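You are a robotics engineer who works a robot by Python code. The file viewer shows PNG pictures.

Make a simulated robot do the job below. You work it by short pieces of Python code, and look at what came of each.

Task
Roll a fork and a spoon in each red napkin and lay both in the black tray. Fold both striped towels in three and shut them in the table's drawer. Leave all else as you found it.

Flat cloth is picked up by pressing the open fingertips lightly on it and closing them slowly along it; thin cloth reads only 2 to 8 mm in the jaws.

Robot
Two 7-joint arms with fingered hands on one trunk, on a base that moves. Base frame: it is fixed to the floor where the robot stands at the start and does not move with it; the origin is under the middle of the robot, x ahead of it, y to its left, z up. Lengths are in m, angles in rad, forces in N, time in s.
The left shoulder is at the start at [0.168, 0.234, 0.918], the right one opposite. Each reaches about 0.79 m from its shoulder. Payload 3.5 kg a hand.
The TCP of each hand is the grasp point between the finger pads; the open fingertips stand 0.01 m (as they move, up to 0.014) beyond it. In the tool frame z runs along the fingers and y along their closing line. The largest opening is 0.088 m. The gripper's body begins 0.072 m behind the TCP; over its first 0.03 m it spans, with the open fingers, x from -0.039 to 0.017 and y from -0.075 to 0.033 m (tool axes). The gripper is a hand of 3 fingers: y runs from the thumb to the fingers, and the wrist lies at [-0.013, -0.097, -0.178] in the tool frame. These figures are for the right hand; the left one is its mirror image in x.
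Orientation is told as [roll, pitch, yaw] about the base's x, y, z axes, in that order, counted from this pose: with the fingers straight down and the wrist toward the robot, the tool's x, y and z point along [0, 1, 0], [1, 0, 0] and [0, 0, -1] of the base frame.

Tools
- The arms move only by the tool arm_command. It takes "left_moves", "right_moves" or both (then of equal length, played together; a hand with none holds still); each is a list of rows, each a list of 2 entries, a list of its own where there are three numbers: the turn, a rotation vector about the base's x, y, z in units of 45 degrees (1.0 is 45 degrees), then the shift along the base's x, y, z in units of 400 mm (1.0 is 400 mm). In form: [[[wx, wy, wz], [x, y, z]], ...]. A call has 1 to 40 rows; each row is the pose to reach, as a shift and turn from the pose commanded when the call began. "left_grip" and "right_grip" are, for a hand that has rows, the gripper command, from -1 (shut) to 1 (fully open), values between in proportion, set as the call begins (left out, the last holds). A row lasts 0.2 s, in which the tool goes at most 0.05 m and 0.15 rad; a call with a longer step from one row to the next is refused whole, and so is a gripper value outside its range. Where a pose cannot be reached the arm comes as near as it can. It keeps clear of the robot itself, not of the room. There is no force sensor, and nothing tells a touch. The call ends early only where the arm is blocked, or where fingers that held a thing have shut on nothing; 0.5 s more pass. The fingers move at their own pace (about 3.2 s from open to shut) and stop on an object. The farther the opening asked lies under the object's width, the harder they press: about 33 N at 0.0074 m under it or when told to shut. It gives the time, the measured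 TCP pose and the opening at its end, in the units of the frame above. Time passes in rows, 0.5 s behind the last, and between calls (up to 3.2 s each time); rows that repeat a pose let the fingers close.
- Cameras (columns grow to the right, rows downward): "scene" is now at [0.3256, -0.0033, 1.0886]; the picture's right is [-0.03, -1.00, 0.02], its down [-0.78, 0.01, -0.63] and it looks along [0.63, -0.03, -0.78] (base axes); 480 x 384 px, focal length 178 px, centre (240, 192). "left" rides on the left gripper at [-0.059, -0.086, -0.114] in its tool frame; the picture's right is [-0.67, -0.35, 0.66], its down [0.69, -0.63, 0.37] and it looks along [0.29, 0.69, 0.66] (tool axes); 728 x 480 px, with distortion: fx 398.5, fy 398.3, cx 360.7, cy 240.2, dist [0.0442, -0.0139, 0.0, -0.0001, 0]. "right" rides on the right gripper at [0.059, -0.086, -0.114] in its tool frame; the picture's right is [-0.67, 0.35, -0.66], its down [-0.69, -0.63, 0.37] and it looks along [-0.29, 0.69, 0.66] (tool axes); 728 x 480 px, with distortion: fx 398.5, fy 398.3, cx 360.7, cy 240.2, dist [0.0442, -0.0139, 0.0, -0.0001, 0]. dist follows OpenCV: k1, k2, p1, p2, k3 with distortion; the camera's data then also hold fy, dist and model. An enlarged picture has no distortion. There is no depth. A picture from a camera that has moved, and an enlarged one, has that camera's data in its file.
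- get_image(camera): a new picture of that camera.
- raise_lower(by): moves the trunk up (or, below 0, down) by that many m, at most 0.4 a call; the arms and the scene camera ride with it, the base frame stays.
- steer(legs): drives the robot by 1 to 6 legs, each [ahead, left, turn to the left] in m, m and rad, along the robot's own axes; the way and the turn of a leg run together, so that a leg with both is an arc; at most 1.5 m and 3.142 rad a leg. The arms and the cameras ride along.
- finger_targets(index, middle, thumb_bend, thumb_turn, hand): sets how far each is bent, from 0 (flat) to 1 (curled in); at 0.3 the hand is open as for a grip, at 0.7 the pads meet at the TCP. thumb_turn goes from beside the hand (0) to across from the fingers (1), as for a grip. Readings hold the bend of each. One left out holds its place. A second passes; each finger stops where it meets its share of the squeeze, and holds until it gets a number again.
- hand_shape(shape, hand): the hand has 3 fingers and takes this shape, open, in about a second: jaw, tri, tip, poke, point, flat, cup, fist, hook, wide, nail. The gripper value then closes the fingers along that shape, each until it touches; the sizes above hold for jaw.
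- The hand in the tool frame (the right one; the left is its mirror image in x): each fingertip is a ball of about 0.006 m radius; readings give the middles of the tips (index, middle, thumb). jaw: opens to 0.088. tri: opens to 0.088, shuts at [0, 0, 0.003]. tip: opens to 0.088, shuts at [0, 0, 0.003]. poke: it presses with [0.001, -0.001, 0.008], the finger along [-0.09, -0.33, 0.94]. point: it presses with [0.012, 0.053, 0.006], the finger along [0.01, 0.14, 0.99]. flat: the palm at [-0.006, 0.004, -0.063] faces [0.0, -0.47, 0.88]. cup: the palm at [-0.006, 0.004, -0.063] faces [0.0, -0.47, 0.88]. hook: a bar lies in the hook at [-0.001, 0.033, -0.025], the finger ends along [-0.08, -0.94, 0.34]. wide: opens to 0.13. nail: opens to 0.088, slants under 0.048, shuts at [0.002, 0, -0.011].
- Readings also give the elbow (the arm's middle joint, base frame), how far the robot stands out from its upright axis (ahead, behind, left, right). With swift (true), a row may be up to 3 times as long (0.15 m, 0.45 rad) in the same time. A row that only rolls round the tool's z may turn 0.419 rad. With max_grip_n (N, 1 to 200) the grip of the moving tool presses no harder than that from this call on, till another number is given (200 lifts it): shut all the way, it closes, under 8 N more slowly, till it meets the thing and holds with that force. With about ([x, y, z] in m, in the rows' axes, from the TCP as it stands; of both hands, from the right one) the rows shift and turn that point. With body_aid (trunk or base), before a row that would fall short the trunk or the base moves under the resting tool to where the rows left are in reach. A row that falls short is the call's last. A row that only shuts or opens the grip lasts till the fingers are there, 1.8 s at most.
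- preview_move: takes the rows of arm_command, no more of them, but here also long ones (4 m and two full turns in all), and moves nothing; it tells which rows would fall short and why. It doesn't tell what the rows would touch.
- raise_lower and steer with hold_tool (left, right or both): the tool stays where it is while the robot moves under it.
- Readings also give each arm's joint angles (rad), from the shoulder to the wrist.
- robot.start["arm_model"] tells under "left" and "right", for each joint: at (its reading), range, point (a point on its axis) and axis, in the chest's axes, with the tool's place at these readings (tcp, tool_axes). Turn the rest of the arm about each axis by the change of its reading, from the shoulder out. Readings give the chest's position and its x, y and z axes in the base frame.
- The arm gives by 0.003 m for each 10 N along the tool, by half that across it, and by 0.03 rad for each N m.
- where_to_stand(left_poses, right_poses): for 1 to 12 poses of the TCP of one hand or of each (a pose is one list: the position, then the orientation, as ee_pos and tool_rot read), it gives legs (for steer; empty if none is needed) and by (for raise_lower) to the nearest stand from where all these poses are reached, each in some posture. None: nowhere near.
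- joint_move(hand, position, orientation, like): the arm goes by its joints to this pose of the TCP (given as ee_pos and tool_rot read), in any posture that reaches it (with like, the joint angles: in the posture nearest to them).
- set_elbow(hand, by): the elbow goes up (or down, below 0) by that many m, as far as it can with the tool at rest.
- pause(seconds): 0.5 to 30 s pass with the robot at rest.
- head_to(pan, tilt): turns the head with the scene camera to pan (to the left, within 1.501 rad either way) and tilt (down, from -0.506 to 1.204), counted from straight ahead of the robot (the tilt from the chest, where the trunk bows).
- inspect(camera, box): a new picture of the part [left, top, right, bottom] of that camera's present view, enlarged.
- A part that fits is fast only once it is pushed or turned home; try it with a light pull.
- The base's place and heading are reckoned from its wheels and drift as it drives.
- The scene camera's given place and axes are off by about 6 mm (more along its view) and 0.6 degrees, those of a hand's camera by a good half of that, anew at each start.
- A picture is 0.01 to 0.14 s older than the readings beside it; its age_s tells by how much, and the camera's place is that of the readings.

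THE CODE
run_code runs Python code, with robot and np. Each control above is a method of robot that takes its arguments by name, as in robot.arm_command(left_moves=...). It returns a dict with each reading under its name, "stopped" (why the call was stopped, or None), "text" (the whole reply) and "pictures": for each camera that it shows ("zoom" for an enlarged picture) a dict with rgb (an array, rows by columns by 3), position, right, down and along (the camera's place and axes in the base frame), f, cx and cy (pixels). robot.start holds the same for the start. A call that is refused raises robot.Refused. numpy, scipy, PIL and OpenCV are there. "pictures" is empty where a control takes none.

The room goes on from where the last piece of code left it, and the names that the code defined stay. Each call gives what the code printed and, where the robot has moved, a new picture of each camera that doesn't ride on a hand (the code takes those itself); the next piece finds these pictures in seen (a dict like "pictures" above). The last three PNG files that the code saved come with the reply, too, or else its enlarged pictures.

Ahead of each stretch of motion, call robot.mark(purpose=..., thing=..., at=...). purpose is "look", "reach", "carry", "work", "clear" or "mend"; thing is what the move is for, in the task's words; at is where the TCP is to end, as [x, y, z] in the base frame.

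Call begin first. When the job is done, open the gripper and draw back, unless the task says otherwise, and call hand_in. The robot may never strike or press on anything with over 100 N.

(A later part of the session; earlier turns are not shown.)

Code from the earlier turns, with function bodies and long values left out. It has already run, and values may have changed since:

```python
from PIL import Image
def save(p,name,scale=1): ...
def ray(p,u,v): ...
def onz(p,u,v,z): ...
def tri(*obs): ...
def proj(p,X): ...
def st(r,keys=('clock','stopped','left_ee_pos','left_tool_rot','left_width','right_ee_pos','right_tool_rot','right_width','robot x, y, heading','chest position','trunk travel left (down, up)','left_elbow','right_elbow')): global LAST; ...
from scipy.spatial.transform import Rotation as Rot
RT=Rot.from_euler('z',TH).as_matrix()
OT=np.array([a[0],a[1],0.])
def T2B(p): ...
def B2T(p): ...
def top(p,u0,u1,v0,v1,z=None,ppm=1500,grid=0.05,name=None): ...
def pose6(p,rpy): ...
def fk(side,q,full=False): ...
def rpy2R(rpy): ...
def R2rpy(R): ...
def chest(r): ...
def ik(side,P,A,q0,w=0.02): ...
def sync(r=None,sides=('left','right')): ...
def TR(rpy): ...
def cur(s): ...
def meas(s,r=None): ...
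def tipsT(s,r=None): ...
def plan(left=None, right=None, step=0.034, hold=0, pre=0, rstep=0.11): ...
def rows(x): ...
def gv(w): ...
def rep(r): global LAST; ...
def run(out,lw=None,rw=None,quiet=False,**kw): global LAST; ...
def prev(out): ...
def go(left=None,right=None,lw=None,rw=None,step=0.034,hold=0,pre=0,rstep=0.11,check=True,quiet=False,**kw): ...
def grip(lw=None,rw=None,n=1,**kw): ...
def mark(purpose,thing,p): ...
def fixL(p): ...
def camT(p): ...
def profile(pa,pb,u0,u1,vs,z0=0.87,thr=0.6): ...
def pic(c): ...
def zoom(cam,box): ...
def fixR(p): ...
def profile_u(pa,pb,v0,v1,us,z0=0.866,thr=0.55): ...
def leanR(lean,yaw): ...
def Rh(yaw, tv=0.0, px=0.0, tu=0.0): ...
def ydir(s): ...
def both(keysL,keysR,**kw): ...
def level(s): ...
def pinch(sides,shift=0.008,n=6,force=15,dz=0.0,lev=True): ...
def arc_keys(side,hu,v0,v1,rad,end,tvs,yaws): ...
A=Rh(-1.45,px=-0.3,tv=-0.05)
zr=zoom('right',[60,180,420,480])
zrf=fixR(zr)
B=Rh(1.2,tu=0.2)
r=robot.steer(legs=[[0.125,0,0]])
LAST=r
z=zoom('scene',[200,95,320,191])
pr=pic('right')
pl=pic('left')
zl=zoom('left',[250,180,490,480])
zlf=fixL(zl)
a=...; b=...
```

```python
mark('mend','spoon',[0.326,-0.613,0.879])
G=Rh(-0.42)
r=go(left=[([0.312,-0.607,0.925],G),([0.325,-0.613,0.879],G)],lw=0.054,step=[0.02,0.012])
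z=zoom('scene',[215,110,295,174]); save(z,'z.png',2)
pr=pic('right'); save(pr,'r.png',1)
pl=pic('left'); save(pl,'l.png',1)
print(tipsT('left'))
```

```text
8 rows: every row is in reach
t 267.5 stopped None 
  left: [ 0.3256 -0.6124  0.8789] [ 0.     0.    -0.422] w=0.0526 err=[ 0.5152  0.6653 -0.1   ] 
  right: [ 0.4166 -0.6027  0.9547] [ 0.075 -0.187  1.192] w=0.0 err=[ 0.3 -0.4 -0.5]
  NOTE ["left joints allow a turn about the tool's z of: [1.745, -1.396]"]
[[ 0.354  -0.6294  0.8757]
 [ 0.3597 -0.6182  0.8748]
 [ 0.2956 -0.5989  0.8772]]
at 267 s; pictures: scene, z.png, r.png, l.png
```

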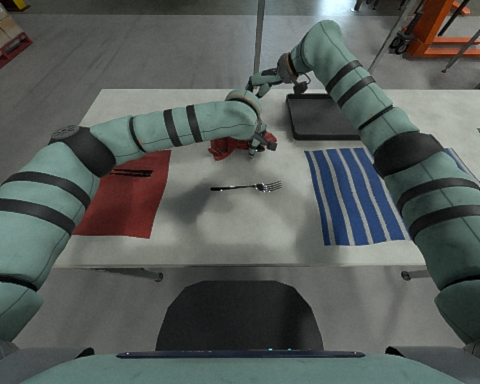

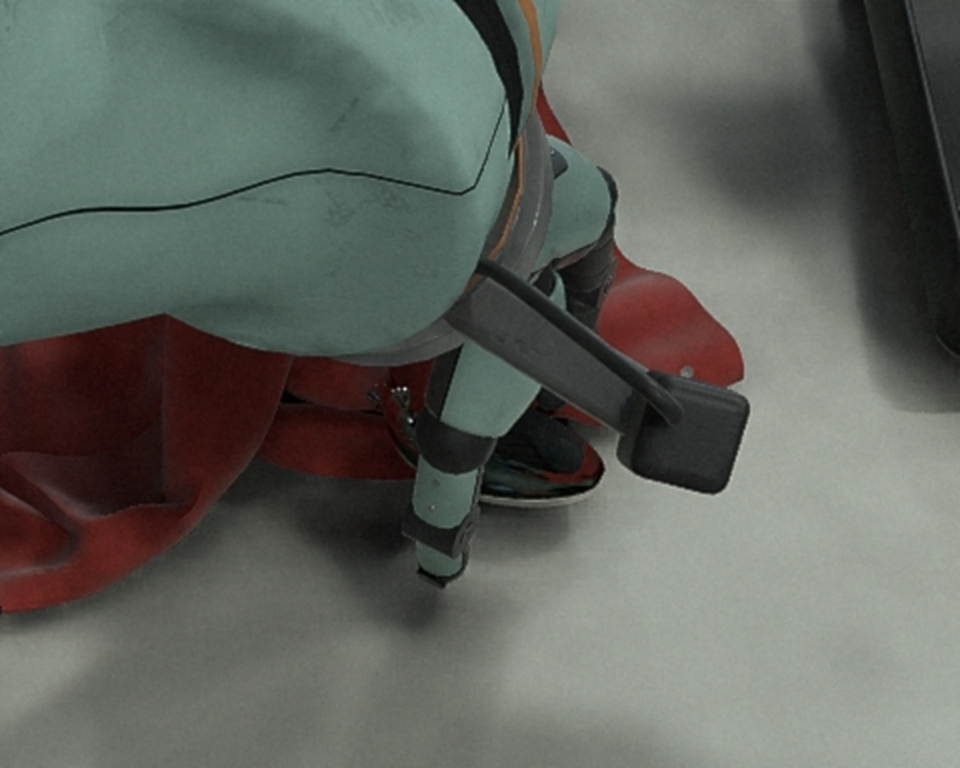

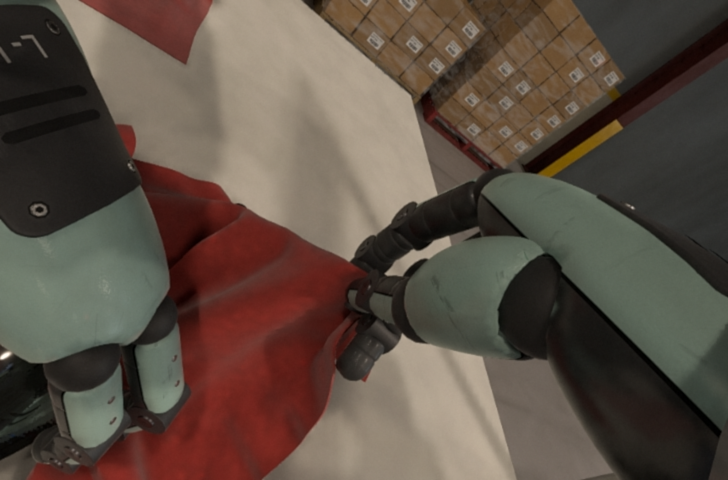

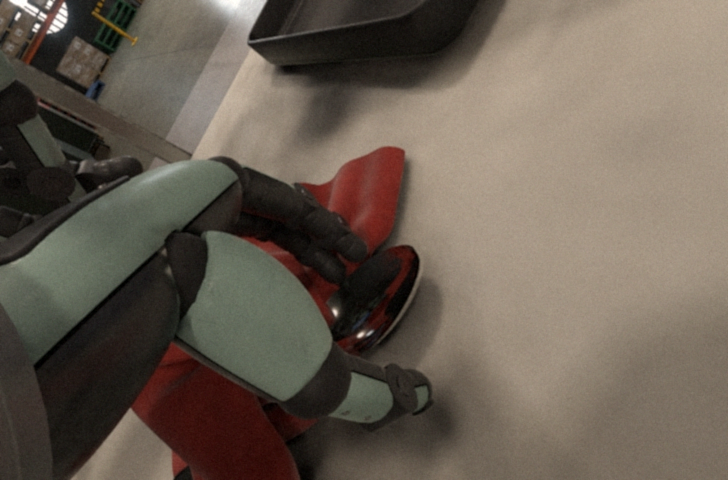

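```python
r=run({'left':np.tile(np.r_[0,0,0,RT@np.array([0.002,-0.001,-0.002])],(6,1))},lw=0,max_grip_n=15)
print(r['left_fingertips'],r['left_bend'])
z=zoom('scene',[215,110,295,174]); save(z,'z.png',2)
zl=zoom('left',[230,170,490,430]); save(zl,'l.png',1.4)
```

```text
t 269.1 stopped None 
  left: [ 0.3278 -0.6138  0.8773] [ 0.     0.    -0.422] w=0.0293 err=[0.8137 0.3292 0.3   ] 
  right: [ 0.4166 -0.6027  0.9547] [ 0.075 -0.187  1.192] w=0.0 err=[ 0.3 -0.4 -0.5]
  NOTE ["left joints allow a turn about the tool's z of: [1.745, -1.396]"]
[[-0.005, 0.0117, 0.004], [0.0089, 0.0236, 0.0042], [-0.0011, -0.0257, 0.0022]] [0.64, 0.54, 0.55, 1.0]
at 270 s; pictures: scene, z.png, l.png
```

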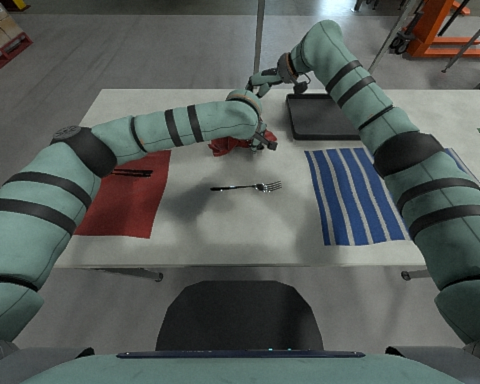

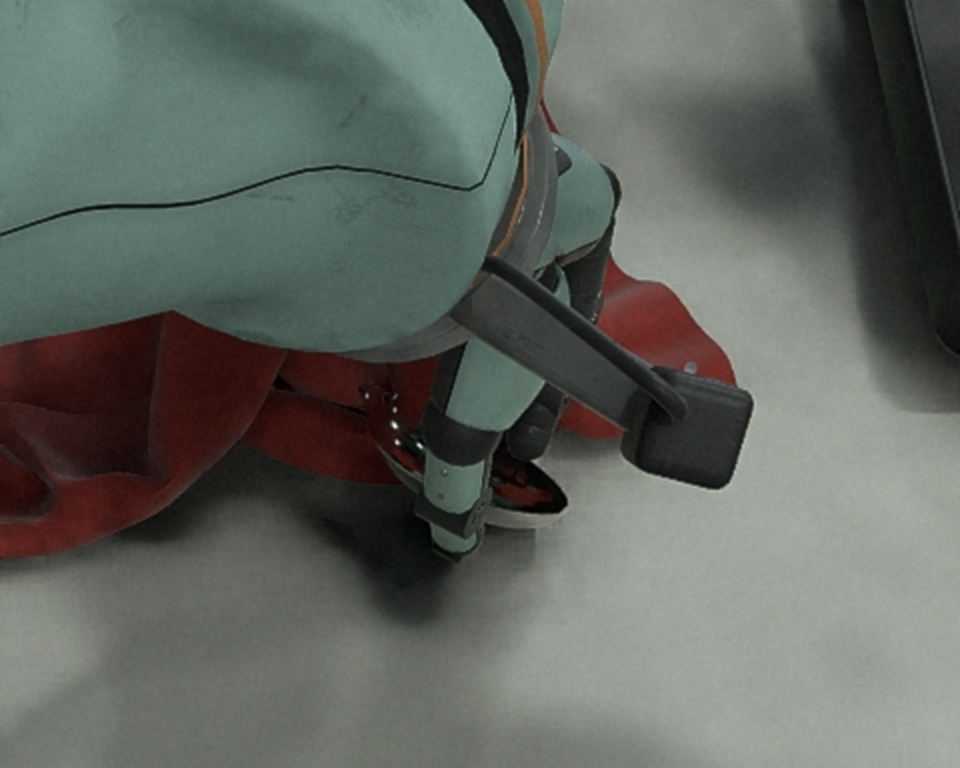

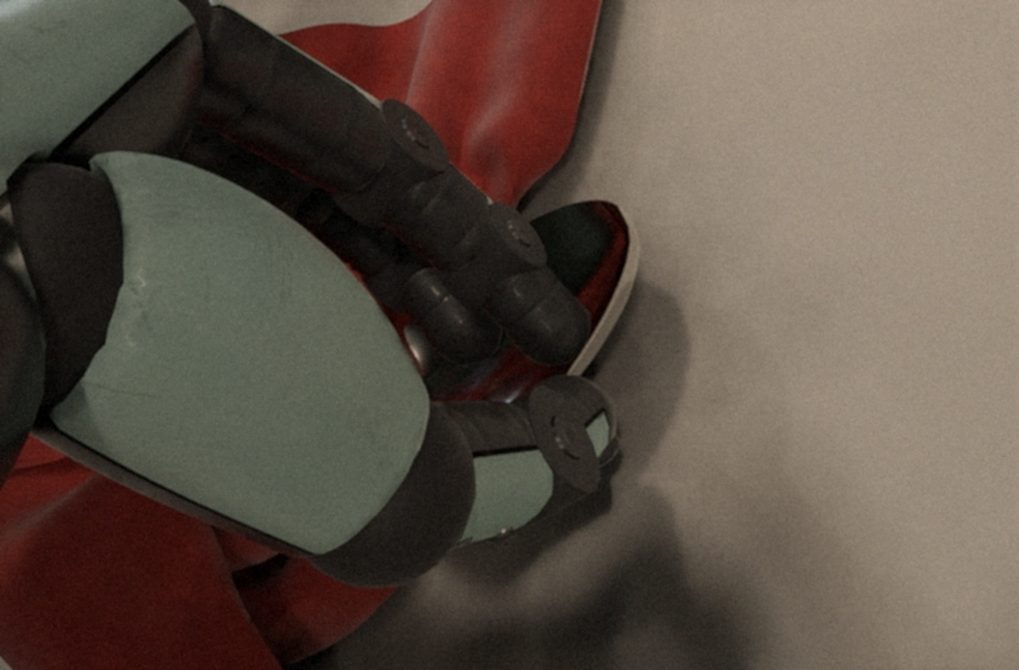

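```python
r=robot.get_image(camera='left')
print(r['text'][:1500])
save(r['pictures']['left'],'l.png')
pr=pic('right'); save(pr,'r.png',1)
```

```text
taken
at 270 s; pictures: l.png, r.png
```

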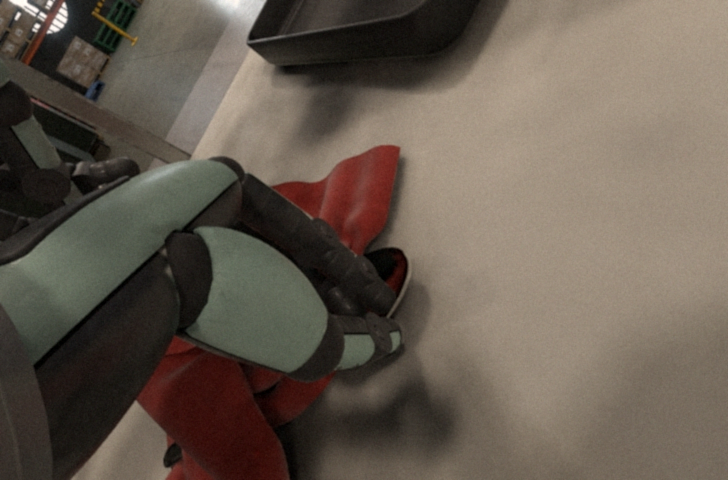

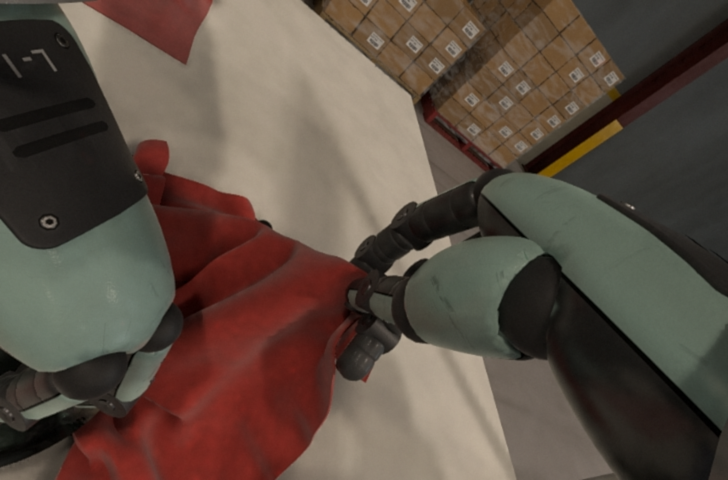

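```python
mark('mend','spoon',[0.26,-0.655,0.90])
r=go(left=[([0.295,-0.637,0.888],Rh(-0.48)),([0.26,-0.655,0.90],Rh(-0.55))],step=0.012)
print(r['left_fingertips'],r['left_bend'])
z=zoom('scene',[200,95,320,191]); save(z,'z.png',2)
pr=pic('right'); save(pr,'r.png',1)
pl=pic('left'); save(pl,'l.png',1)
```

```text
7 rows: every row is in reach
t 272.2 stopped None 
  left: [ 0.2605 -0.655   0.9002] [ 0.002 -0.002 -0.546] w=0.0 err=[0.4665 0.0464 0.2   ] 
  right: [ 0.4165 -0.603   0.9548] [ 0.075 -0.187  1.192] w=0.0 err=[ 0.2 -0.7 -0.4]
  NOTE ["left joints allow a turn about the tool's z of: [2.094, -1.396]"]
[[-0.0059, 0.0015, 0.0029], [0.0091, 0.0009, 0.0028], [0.0012, -0.0059, 0.0012]] [0.71, 0.71, 0.68, 1.0]
at 272 s; pictures: scene, z.png, r.png, l.png
```

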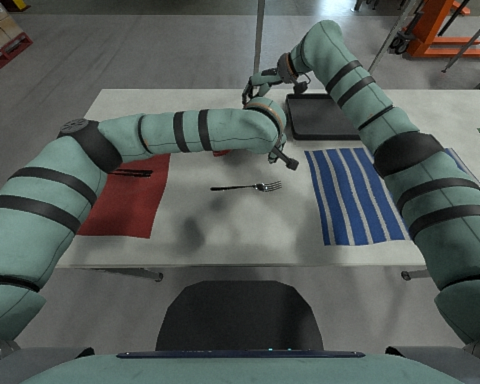

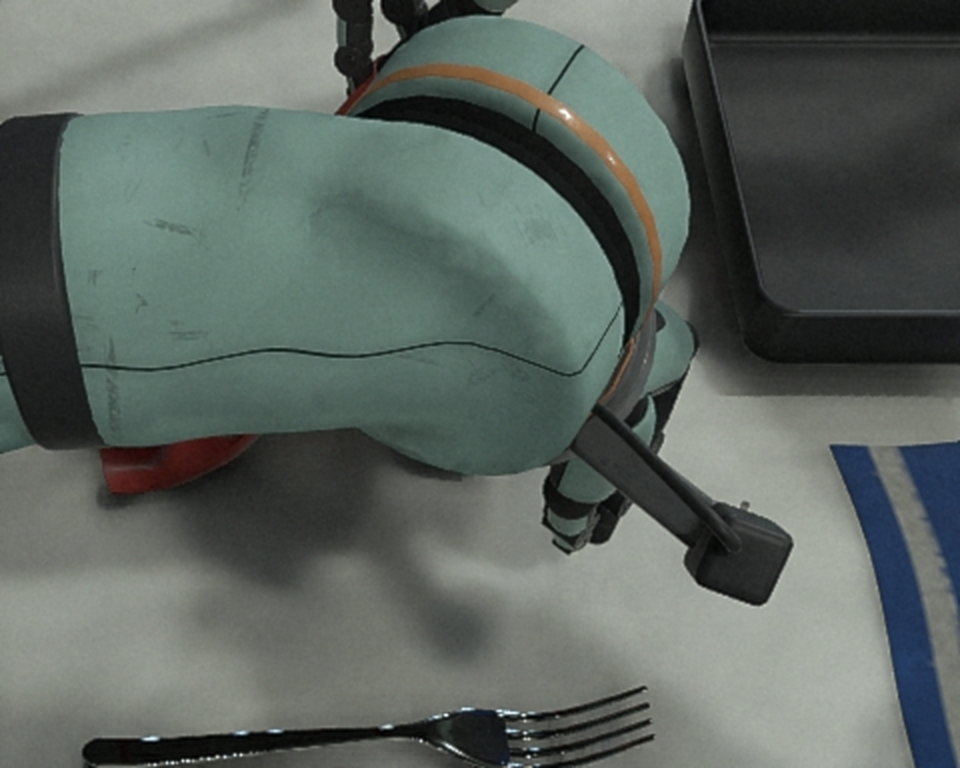

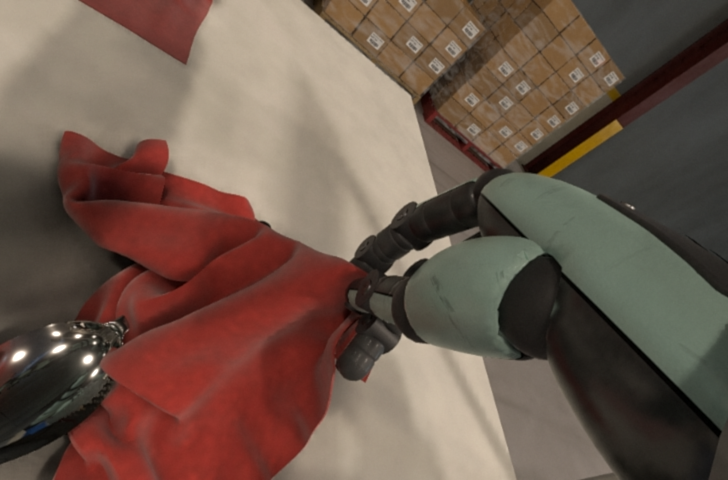

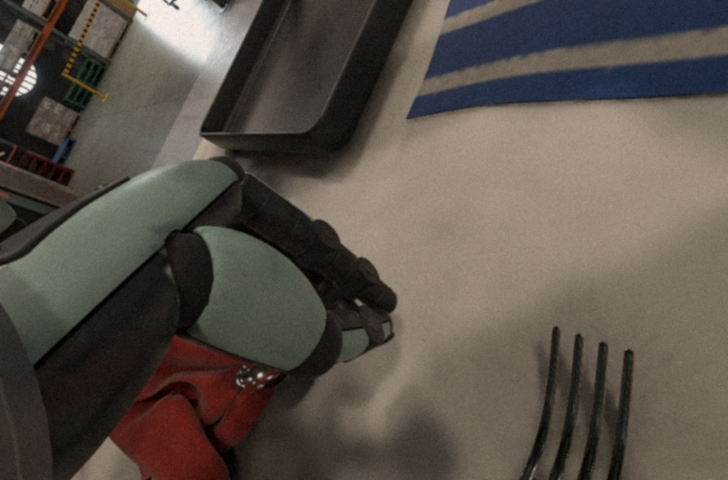

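```python
mark('mend','spoon',[0.26,-0.575,0.95])
r=go(left=[([0.255,-0.62,0.935],Rh(-0.6)),([0.26,-0.575,0.95],Rh(-0.65))],lw=0.06,quiet=True)
```

```text
3 rows: every row is in reach
at 273 s; pictures: scene
```

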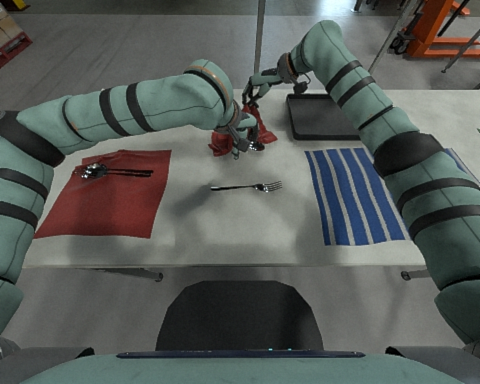

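```python
z=zoom('scene',[225,120,285,168]); save(z,'z.png',2)
zr=zoom('right',[0,260,260,480]); save(zr,'r.png',1.3)
zl=zoom('left',[280,190,480,380]); save(zl,'l.png',1.3)
```

```text
at 273 s; pictures: z.png, r.png, l.png
```

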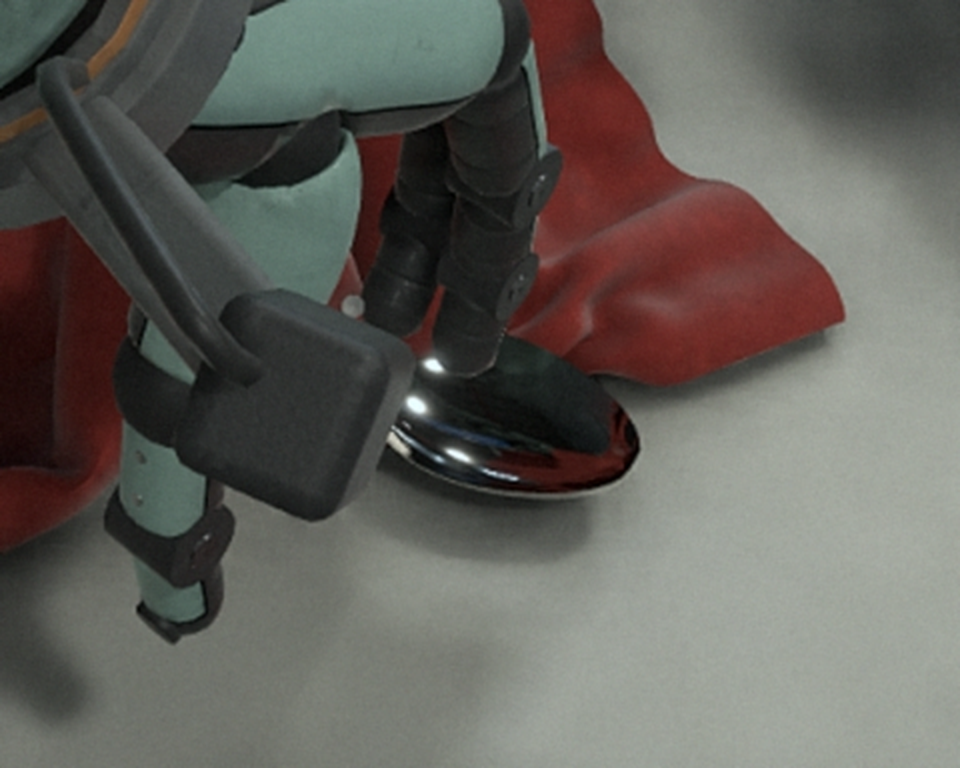

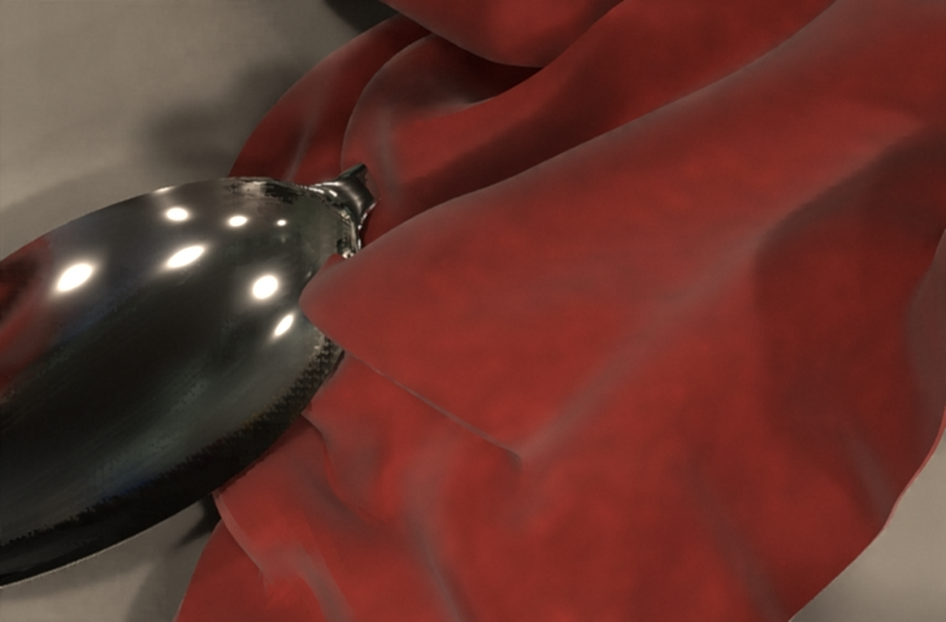

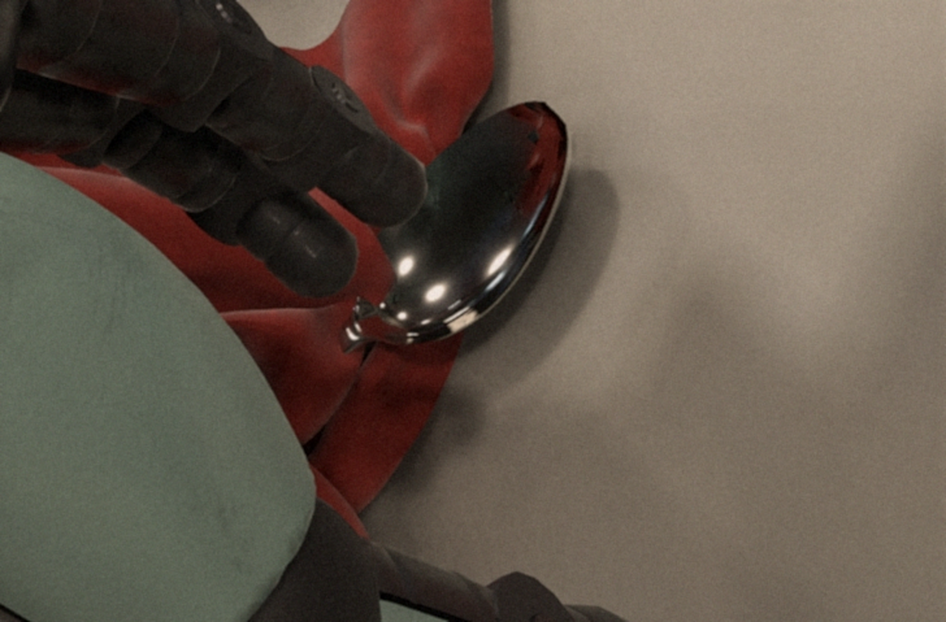

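```python
from scipy.optimize import least_squares
obs=[(z,np.array([(390,437),(420,462),(470,484),(530,493),(590,488),(625,472),(639,445),(630,415),(600,382),(560,355),(510,335)])/2),
(fixL(zl),np.array([(540,101),(562,120),(566,160),(548,220),(515,275),(470,315),(420,338),(500,110),(460,135),(430,165)])/1.3),
(fixR(zr),np.array([(0,260),(60,225),(160,188),(240,178),(345,355),(300,415),(220,490),(120,545),(0,586)])/1.3)]
def ell(x,n=360):
    c=x[:3];R=Rot.from_euler('ZYX',x[3:6]).as_matrix();t=np.linspace(0,2*np.pi,n)
    return c+(np.c_[x[6]*np.cos(t),x[7]*np.sin(t),0*t])@R.T
def res(x):
    E=ell(x,1440)@RT.T+OT;o=[]
    for p,q in obs:
        pr_=proj(p,E); d=np.linalg.norm(pr_[None]-q[:,None],axis=2).min(1)/p['f']*np.linalg.norm(E.mean(0)-p['position'])
        o+=list(d*1000)
    return np.array(o)
s=least_squares(res,[0.325,-0.61,0.877,-2.2,0,0,0.031,0.02],x_scale=[.01,.01,.01,.3,.3,.3,.01,.01],diff_step=None,jac='3-point')
print(s.x,np.abs(s.fun).mean())
print(ell(s.x,9).round(4))
```

```text
[ 0.3413 -0.6138  0.871  -2.0599  0.004  -0.0487  0.0286  0.0203] 0.7878153543056187
[[ 0.3279 -0.6391  0.8708]
 [ 0.3445 -0.6384  0.8702]
 [ 0.3592 -0.6233  0.87  ]
 [ 0.3635 -0.6026  0.8703]
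 [ 0.3548 -0.5885  0.8711]
 [ 0.3382 -0.5892  0.8717]
 [ 0.3235 -0.6043  0.8719]
 [ 0.3192 -0.6249  0.8716]
 [ 0.3279 -0.6391  0.8708]]
at 273 s; pictures: none, as the robot has not moved
```

```python
allobs=obs
for use in ([0,1,2],[1,2]):
    obs=[allobs[i] for i in use]; best=[]
    for roll in(-0.6,-0.3,0,0.3,0.6):
        for zz in (0.872,0.882):
            s=least_squares(res,[0.33,-0.61,zz,-2.1,0,roll,0.031,0.02],x_scale=[.01,.01,.01,.3,.3,.3,.01,.01],diff_step=None,jac=lambda x:np.array([(res(x+d)-res(x-d))/(2*d.sum()) for d in np.diag([3e-4]*3+[1e-2]*3+[3e-4]*2)]).T)
            best.append((np.abs(s.fun).mean(),s.x))
    best.sort(key=lambda a:a[0])
    for b in best[:3]: print(use,round(b[0],3),b[1].round(4))
print(ell(best[0][1],9).round(4))
for p,q in allobs: print(B2T(p['position']))
```

```text
[0, 1, 2] 0.789 [ 0.3414 -0.6138  0.871  -2.0632  0.0029 -0.0496  0.0287  0.0203]
[0, 1, 2] 0.789 [ 0.3414 -0.6138  0.8709 -2.0634  0.0025 -0.0507  0.0287  0.0203]
[0, 1, 2] 0.79 [ 0.3414 -0.6138  0.871  -2.0628  0.0034 -0.0498  0.0287  0.0203]
[1, 2] 0.353 [ 0.3413 -0.6142  0.8723 -2.0782 -0.0057 -0.058   0.0291  0.0201]
[1, 2] 0.354 [ 0.3413 -0.6142  0.8723 -2.0787 -0.006  -0.0571  0.0292  0.02  ]
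[1, 2] 0.355 [ 0.3413 -0.6142  0.8723 -2.0789 -0.0052 -0.0596  0.0292  0.0201]
[[ 0.3272 -0.6397  0.8725]
 [ 0.3437 -0.6391  0.8716]
 [ 0.3588 -0.6239  0.8712]
 [ 0.3637 -0.6031  0.8714]
 [ 0.3555 -0.5887  0.8722]
 [ 0.339  -0.5893  0.873 ]
 [ 0.3238 -0.6045  0.8735]
 [ 0.3189 -0.6253  0.8733]
 [ 0.3272 -0.6397  0.8725]]
[-0.0625 -0.559   1.2836]
[ 0.1549 -0.5672  1.0633]
[ 0.33   -0.6803  1.0571]
at 273 s; pictures: none, as the robot has not moved
```

```python
mark('mend','spoon',[0.340,-0.615,0.874])
G=Rh(-0.507)
r=go(left=[([0.33,-0.61,0.915],G),([0.340,-0.615,0.874],G)],lw=0.056,step=[0.025,0.012])
zl=zoom('left',[230,170,490,430]); save(zl,'l.png',1.2)
pr=pic('right'); save(pr,'r.png',1)
print(tipsT('left'))
```

```text
7 rows: every row is in reach
t 274.8 stopped None 
  left: [ 0.3405 -0.6147  0.8741] [ 0.002  0.003 -0.508] w=0.0566 err=[0.4848 0.3309 0.1   ] 
  right: [ 0.4166 -0.6027  0.9548] [ 0.075 -0.187  1.192] w=0.0 err=[ 0.3 -0.4 -0.4]
  NOTE ["left joints allow a turn about the tool's z of: [1.571, -1.396]"]
[[ 0.3677 -0.6357  0.87  ]
 [ 0.374  -0.6239  0.8707]
 [ 0.3103 -0.5989  0.8713]]
at 275 s; pictures: scene, l.png, r.png
```

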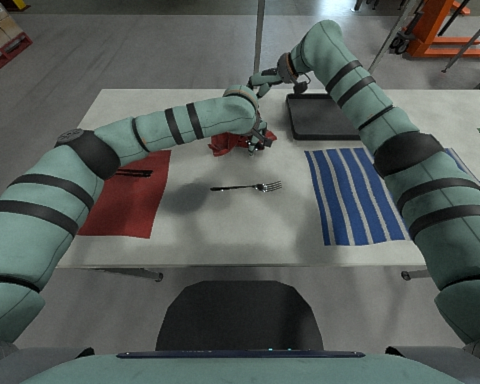

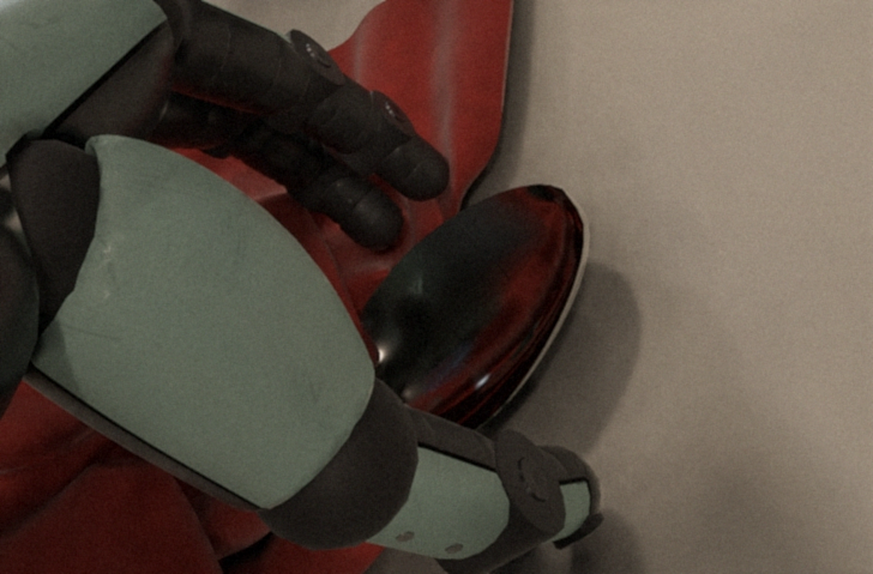

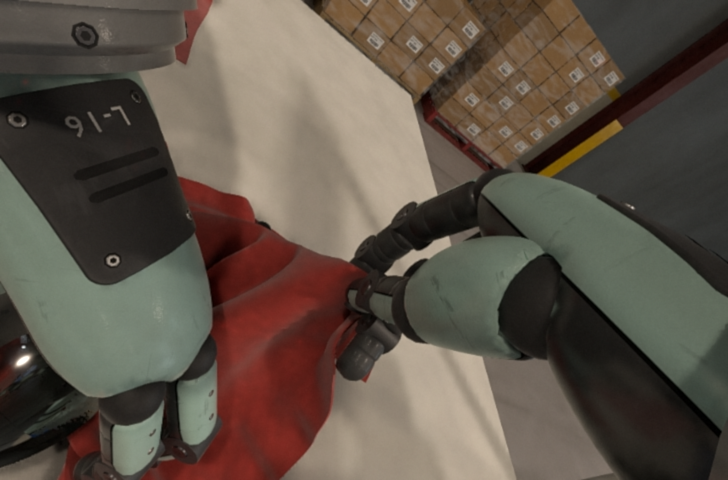

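```python
r=run({'left':np.tile(np.r_[0,0,0,0,0,-0.001],(6,1))},lw=0,max_grip_n=15)
print(r['left_fingertips'],r['left_bend'])
zl=zoom('left',[230,170,490,430]); save(zl,'l.png',1.2)
```

```text
t 276.5 stopped None 
  left: [ 0.3408 -0.6148  0.8733] [ 0.002  0.004 -0.506] w=0.0281 err=[0.7848 0.3309 0.3   ] 
  right: [ 0.4166 -0.6028  0.9548] [ 0.075 -0.187  1.192] w=0.0 err=[ 0.3 -0.5 -0.4]
  NOTE ["left joints allow a turn about the tool's z of: [1.571, -1.396]"]
[[-0.0057, 0.0154, 0.0041], [0.0103, 0.0171, 0.0046], [-0.0001, -0.0296, 0.003]] [0.61, 0.6, 0.5, 1.0]
at 277 s; pictures: scene, l.png
```

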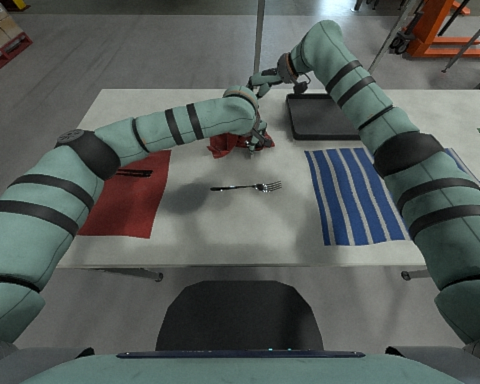

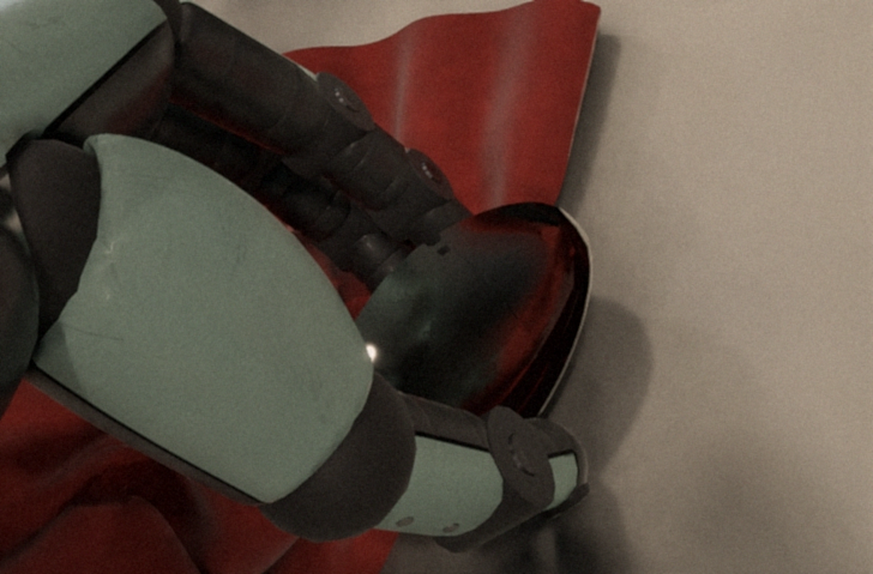

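```python
mark('mend','spoon',[0.275,-0.665,0.90])
r=go(left=[([0.315,-0.642,0.886],Rh(-0.55)),([0.275,-0.665,0.90],Rh(-0.7))],step=0.011)
print(r['left_fingertips'],r['left_bend'])
pr=pic('right'); save(pr,'r.png',1)
pl=pic('left'); save(pl,'l.png',1)
```

```text
8 rows: every row is in reach
t 278.1 stopped stopped in row 4 (left hand): the held thing left the tool; the commanded pose is now the measured one 
  left: [ 0.3136 -0.6427  0.8862] [ 0.003  0.005 -0.551] w=0.0 err=[ 35.8181  26.5592 -13.8   ] 
  right: [ 0.4165 -0.603   0.9548] [ 0.075 -0.187  1.192] w=0.0 err=[ 0.2 -0.7 -0.4]
  NOTE ["left joints allow a turn about the tool's z of: [1.571, -1.396]", 'stopped in row 4 (left hand): the held thing left the tool; the commanded pose is now the measured one']
Traceback (most recent call last):
  File "code113", line 3, in <module>
    r=go(left=[([0.315,-0.642,0.886],Rh(-0.55)),([0.275,-0.665,0.90],Rh(-0.7))],step=0.011)
  File "code15", line 67, in go
    if r['stopped']: raise RuntimeError('stopped: '+str(r['stopped']))
                     ^^^^^^^^^^^^^^^^^^^^^^^^^^^^^^^^^^^^^^^^^^^^^^^^^
RuntimeError: stopped: stopped in row 4 (left hand): the held thing left the tool; the commanded pose is now the measured one
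at 278 s; pictures: scene
```

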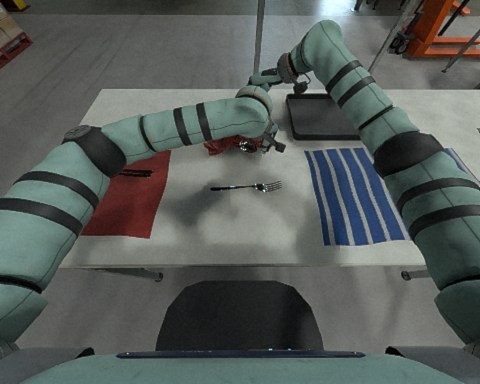

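```python
z=zoom('scene',[200,115,290,187]); save(z,'z.png',2)
pr=pic('right'); save(pr,'r.png',1)
pl=pic('left'); save(pl,'l.png',1)
print(LAST['left_fingertips'],LAST['left_bend'],LAST['right_fingertips'])
```

```text
[[-0.0049, -0.0002, 0.004], [0.0086, 0.0023, 0.0026], [0.0001, -0.0102, 0.002]] [0.71, 0.71, 0.66, 1.0] [[0.0064, 0.0226, 0.0027], [-0.0074, -0.0088, -0.0006], [0.0012, 0.0147, -0.0026]]
at 278 s; pictures: z.png, r.png, l.png
```

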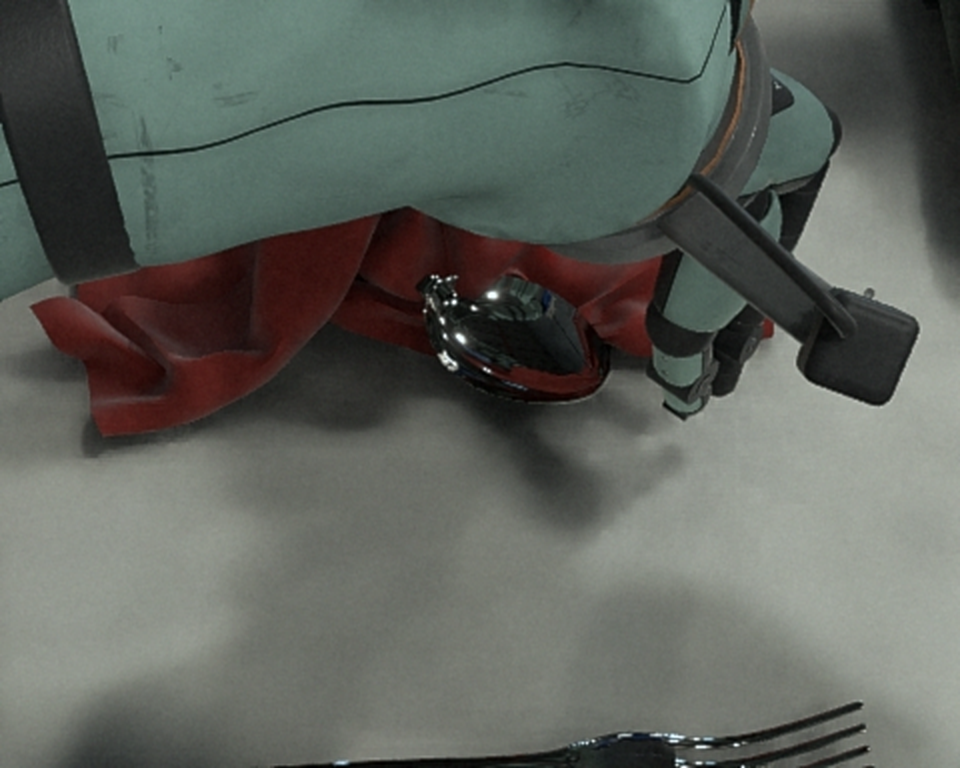

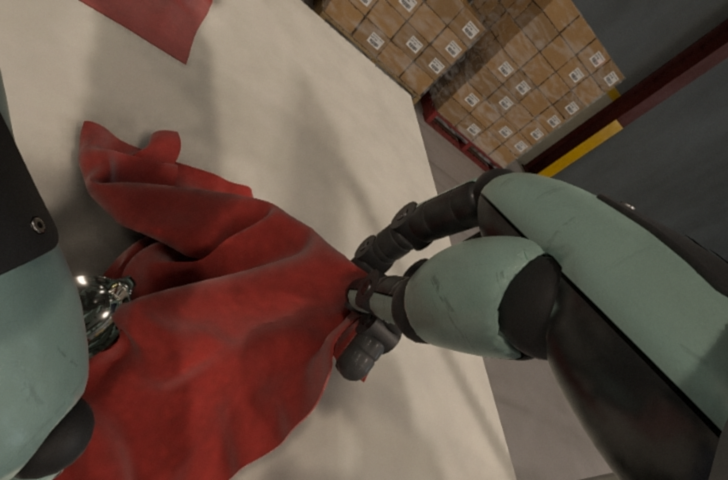

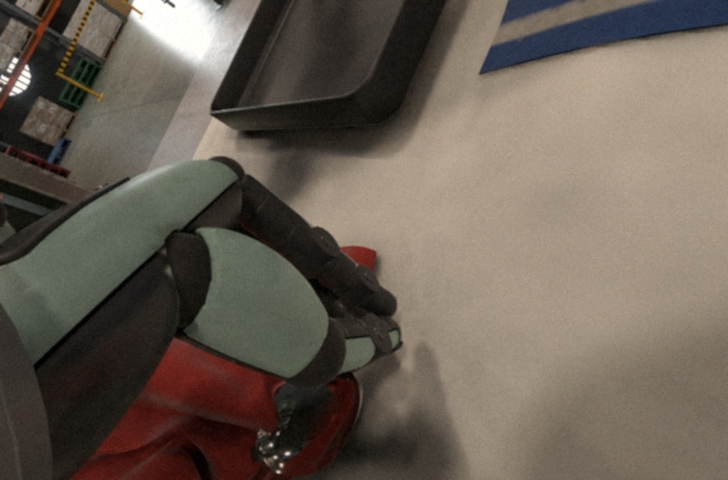

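```python
zl=zoom('left',[200,360,380,480]); save(zl,'l.png',1.3)
zr=zoom('right',[50,230,230,380]); save(zr,'r.png',1.3)
z=zoom('scene',[228,133,268,159]); save(z,'z.png',2)
```

```text
at 278 s; pictures: l.png, r.png, z.png
```

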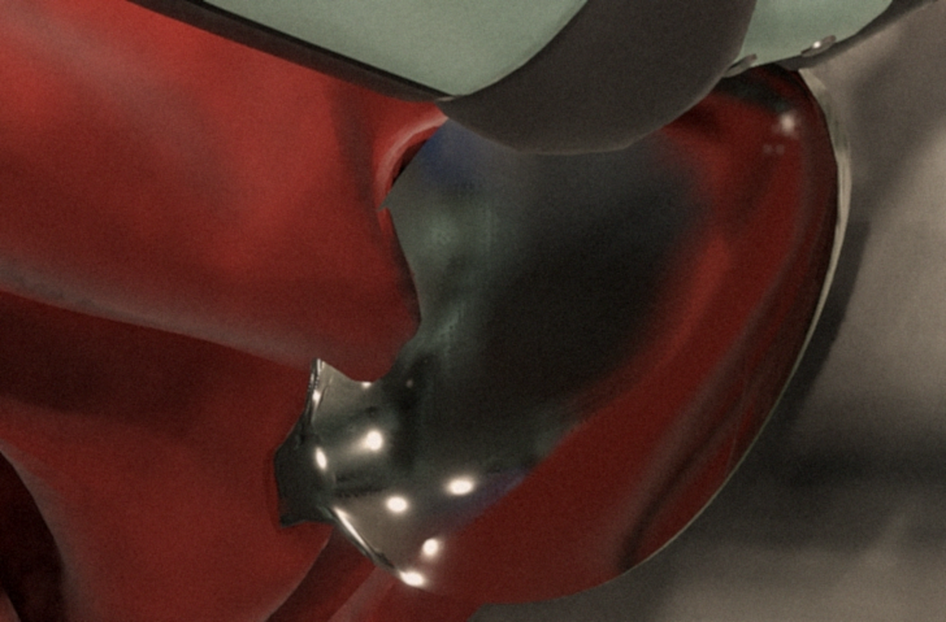

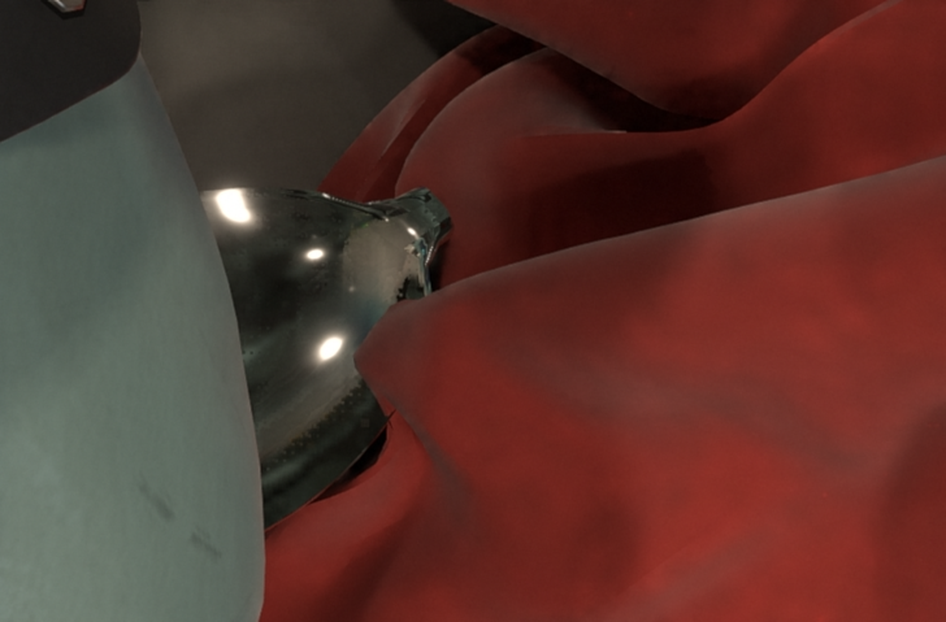

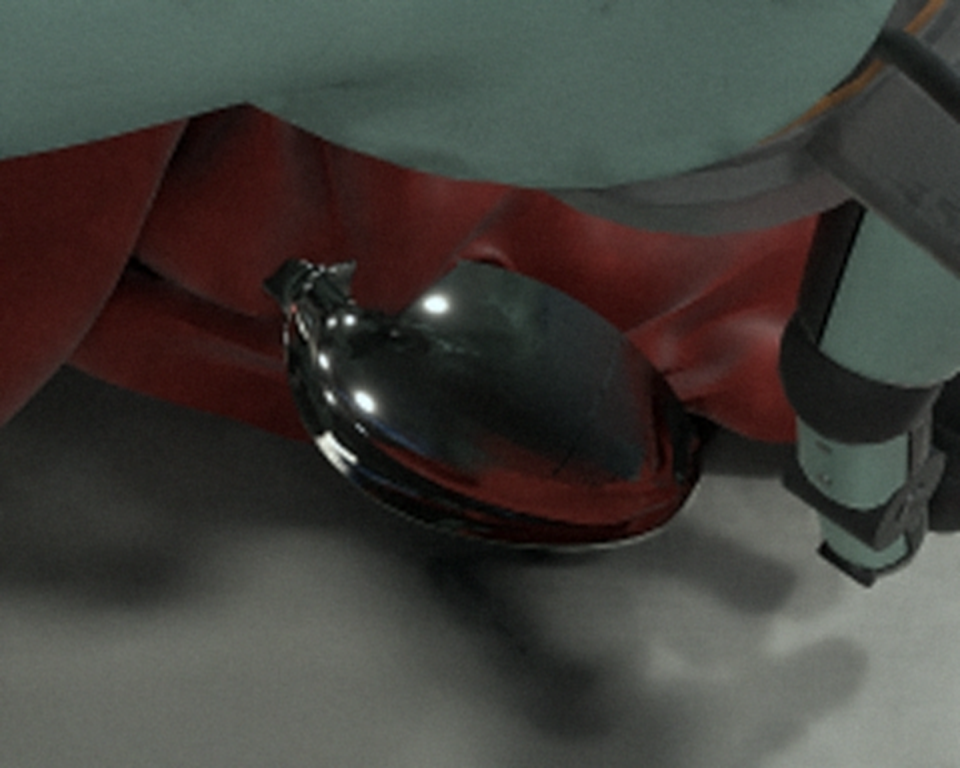

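```python
def fitbowl(ob,x0):
    global obs; obs=ob
    f=lambda x:np.r_[res(x),(x[6]-0.0292)*1000,(x[7]-0.0201)*1000]
    s=least_squares(f,x0,x_scale=[.01,.01,.01,.3,.3,.3,.01,.01],jac=lambda x:np.array([(f(x+d)-f(x-d))/(2*d.sum()) for d in np.diag([3e-4]*3+[1e-2]*3+[3e-4]*2)]).T)
    print(np.abs(s.fun).mean().round(3),s.x.round(4)); return s.x
ob=[(z,np.array([(292,370),(320,440),(370,490),(450,528),(550,545),(640,540),(690,505),(700,450),(675,395),(630,340),(570,298),(490,265)])/2),
(fixL(zl),np.array([(800,72),(835,140),(838,230),(810,350),(750,465),(680,535),(580,590),(480,603),(410,585),(345,520),(390,205),(420,150)])/1.3),
(fixR(zr),np.array([(205,192),(300,192),(385,425),(330,485),(268,528)])/1.3)]
x=fitbowl(ob,[0.355,-0.59,0.873,-2.1,0,0,0.029,0.02])
print(ell(x,9).round(4))
```

```text
0.553 [ 0.3375 -0.589   0.8706 -2.1464  0.0725  0.192   0.0293  0.0191]
[[ 0.3216 -0.6135  0.8685]
 [ 0.3372 -0.6137  0.8717]
 [ 0.3531 -0.5995  0.8742]
 [ 0.3597 -0.5791  0.8747]
 [ 0.3534 -0.5645  0.8727]
 [ 0.3377 -0.5643  0.8695]
 [ 0.3219 -0.5786  0.867 ]
 [ 0.3152 -0.599   0.8665]
 [ 0.3216 -0.6135  0.8685]]
at 278 s; pictures: none, as the robot has not moved
```

```python
mark('mend','spoon',[0.338,-0.5945,0.866])
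G=Rh(-0.575)
r=go(left=[([0.322,-0.625,0.905],G),([0.338,-0.595,0.895],G),([0.338,-0.5945,0.866],G)],step=[0.02,0.02,0.008])
print(r['left_fingertips'],r['left_bend'],tipsT('left'))
zl=zoom('left',[230,170,490,430]); save(zl,'l.png',1.2)
z=zoom('scene',[200,115,290,187]); save(z,'z.png',2)
```

```text
7 rows: every row is in reach
t 280.0 stopped None 
  left: [ 0.3365 -0.5949  0.8733] [-0.005 -0.002 -0.577] w=0.0 err=[-1.4761 -0.6042  7.3   ] 
  right: [ 0.415  -0.6024  0.9553] [ 0.075 -0.187  1.192] w=0.0 err=[-1.3 -0.3  0.1]
  NOTE ["left joints allow a turn about the tool's z of: [1.571, -1.396]"]
[[-0.0042, -0.0025, 0.0022], [0.0092, -0.0018, 0.0012], [0.0023, -0.0057, 0.0019]] [0.71, 0.73, 0.7, 1.0] [[ 0.3321 -0.5971  0.8711]
 [ 0.34   -0.5862  0.8721]
 [ 0.3329 -0.5899  0.8714]]
at 280 s; pictures: scene, l.png, z.png
```

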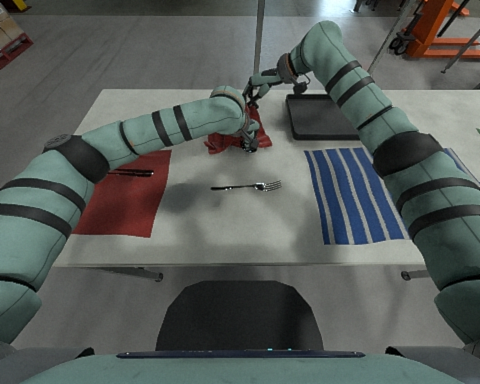

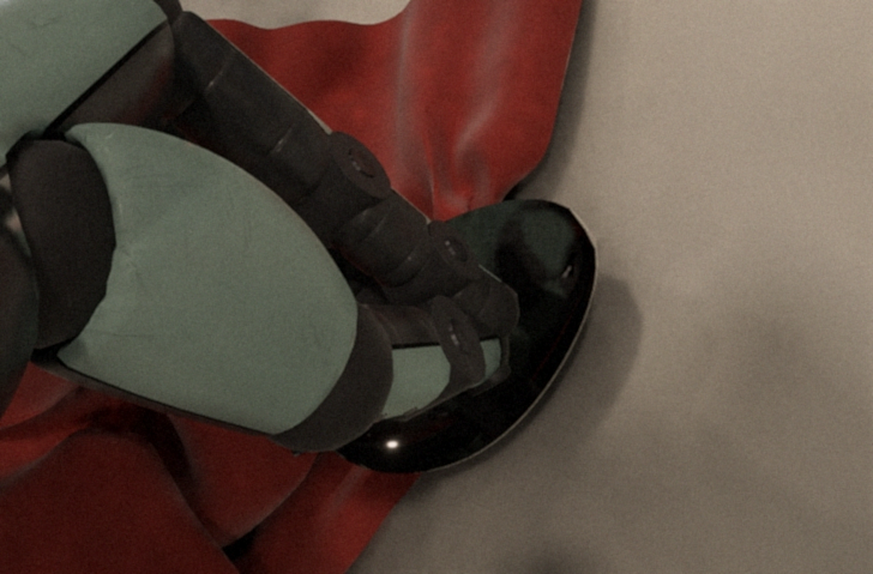

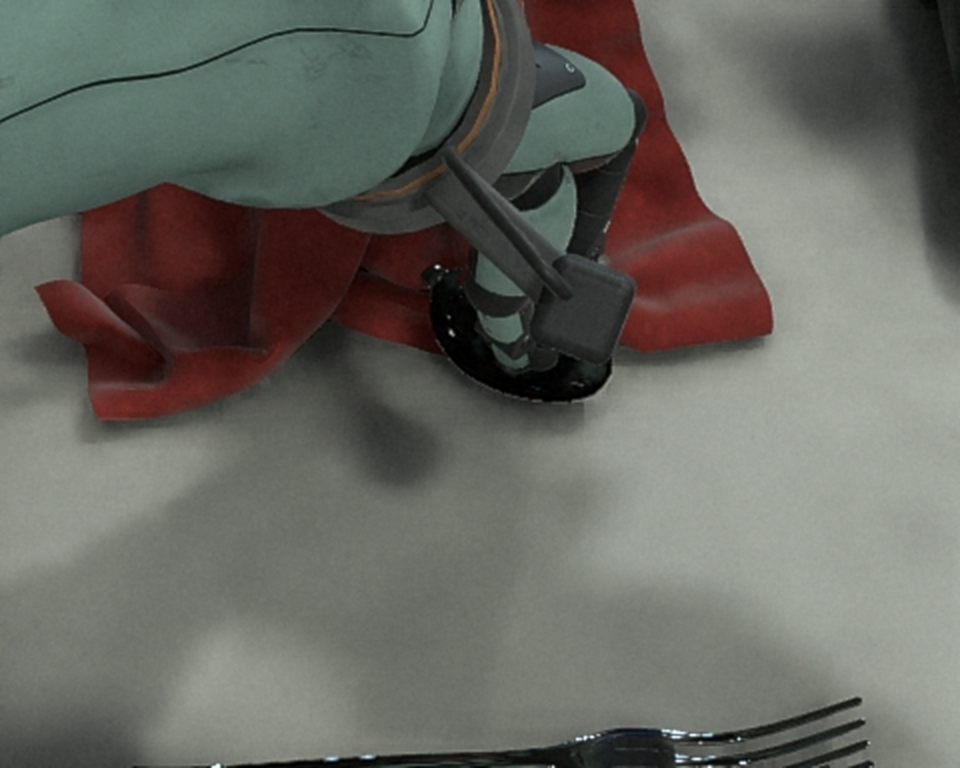

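```python
mark('mend','red napkin',[0.485,-0.575,0.905])
B=Rh(1.25,tu=0.25,tv=-0.15)
r=go(right=[([0.455,-0.585,0.915],B),([0.485,-0.575,0.905],B)],step=[0.02,0.008])
print(r['right_fingertips'],r['left_fingertips'])
pr=pic('right'); save(pr,'r.png',1)
z=zoom('scene',[200,95,310,183]); save(z,'z.png',2)
```

```text
8 rows: right hand would fall short: row 8 (row 8: the arm is stretched; short by 0.005 m and 0.0 rad; the last pose is in reach with the trunk moved by -0.1 m; with body_aid the robot looks for a place from which the rows are in reach)
Traceback (most recent call last):
  File "code118", line 4, in <module>
    r=go(right=[([0.455,-0.585,0.915],B),([0.485,-0.575,0.905],B)],step=[0.02,0.008])
  File "code15", line 65, in go
    if check and not prev(out): raise RuntimeError('would fall short')
                                ^^^^^^^^^^^^^^^^^^^^^^^^^^^^^^^^^^^^^^
RuntimeError: would fall short
at 280 s; pictures: scene
```

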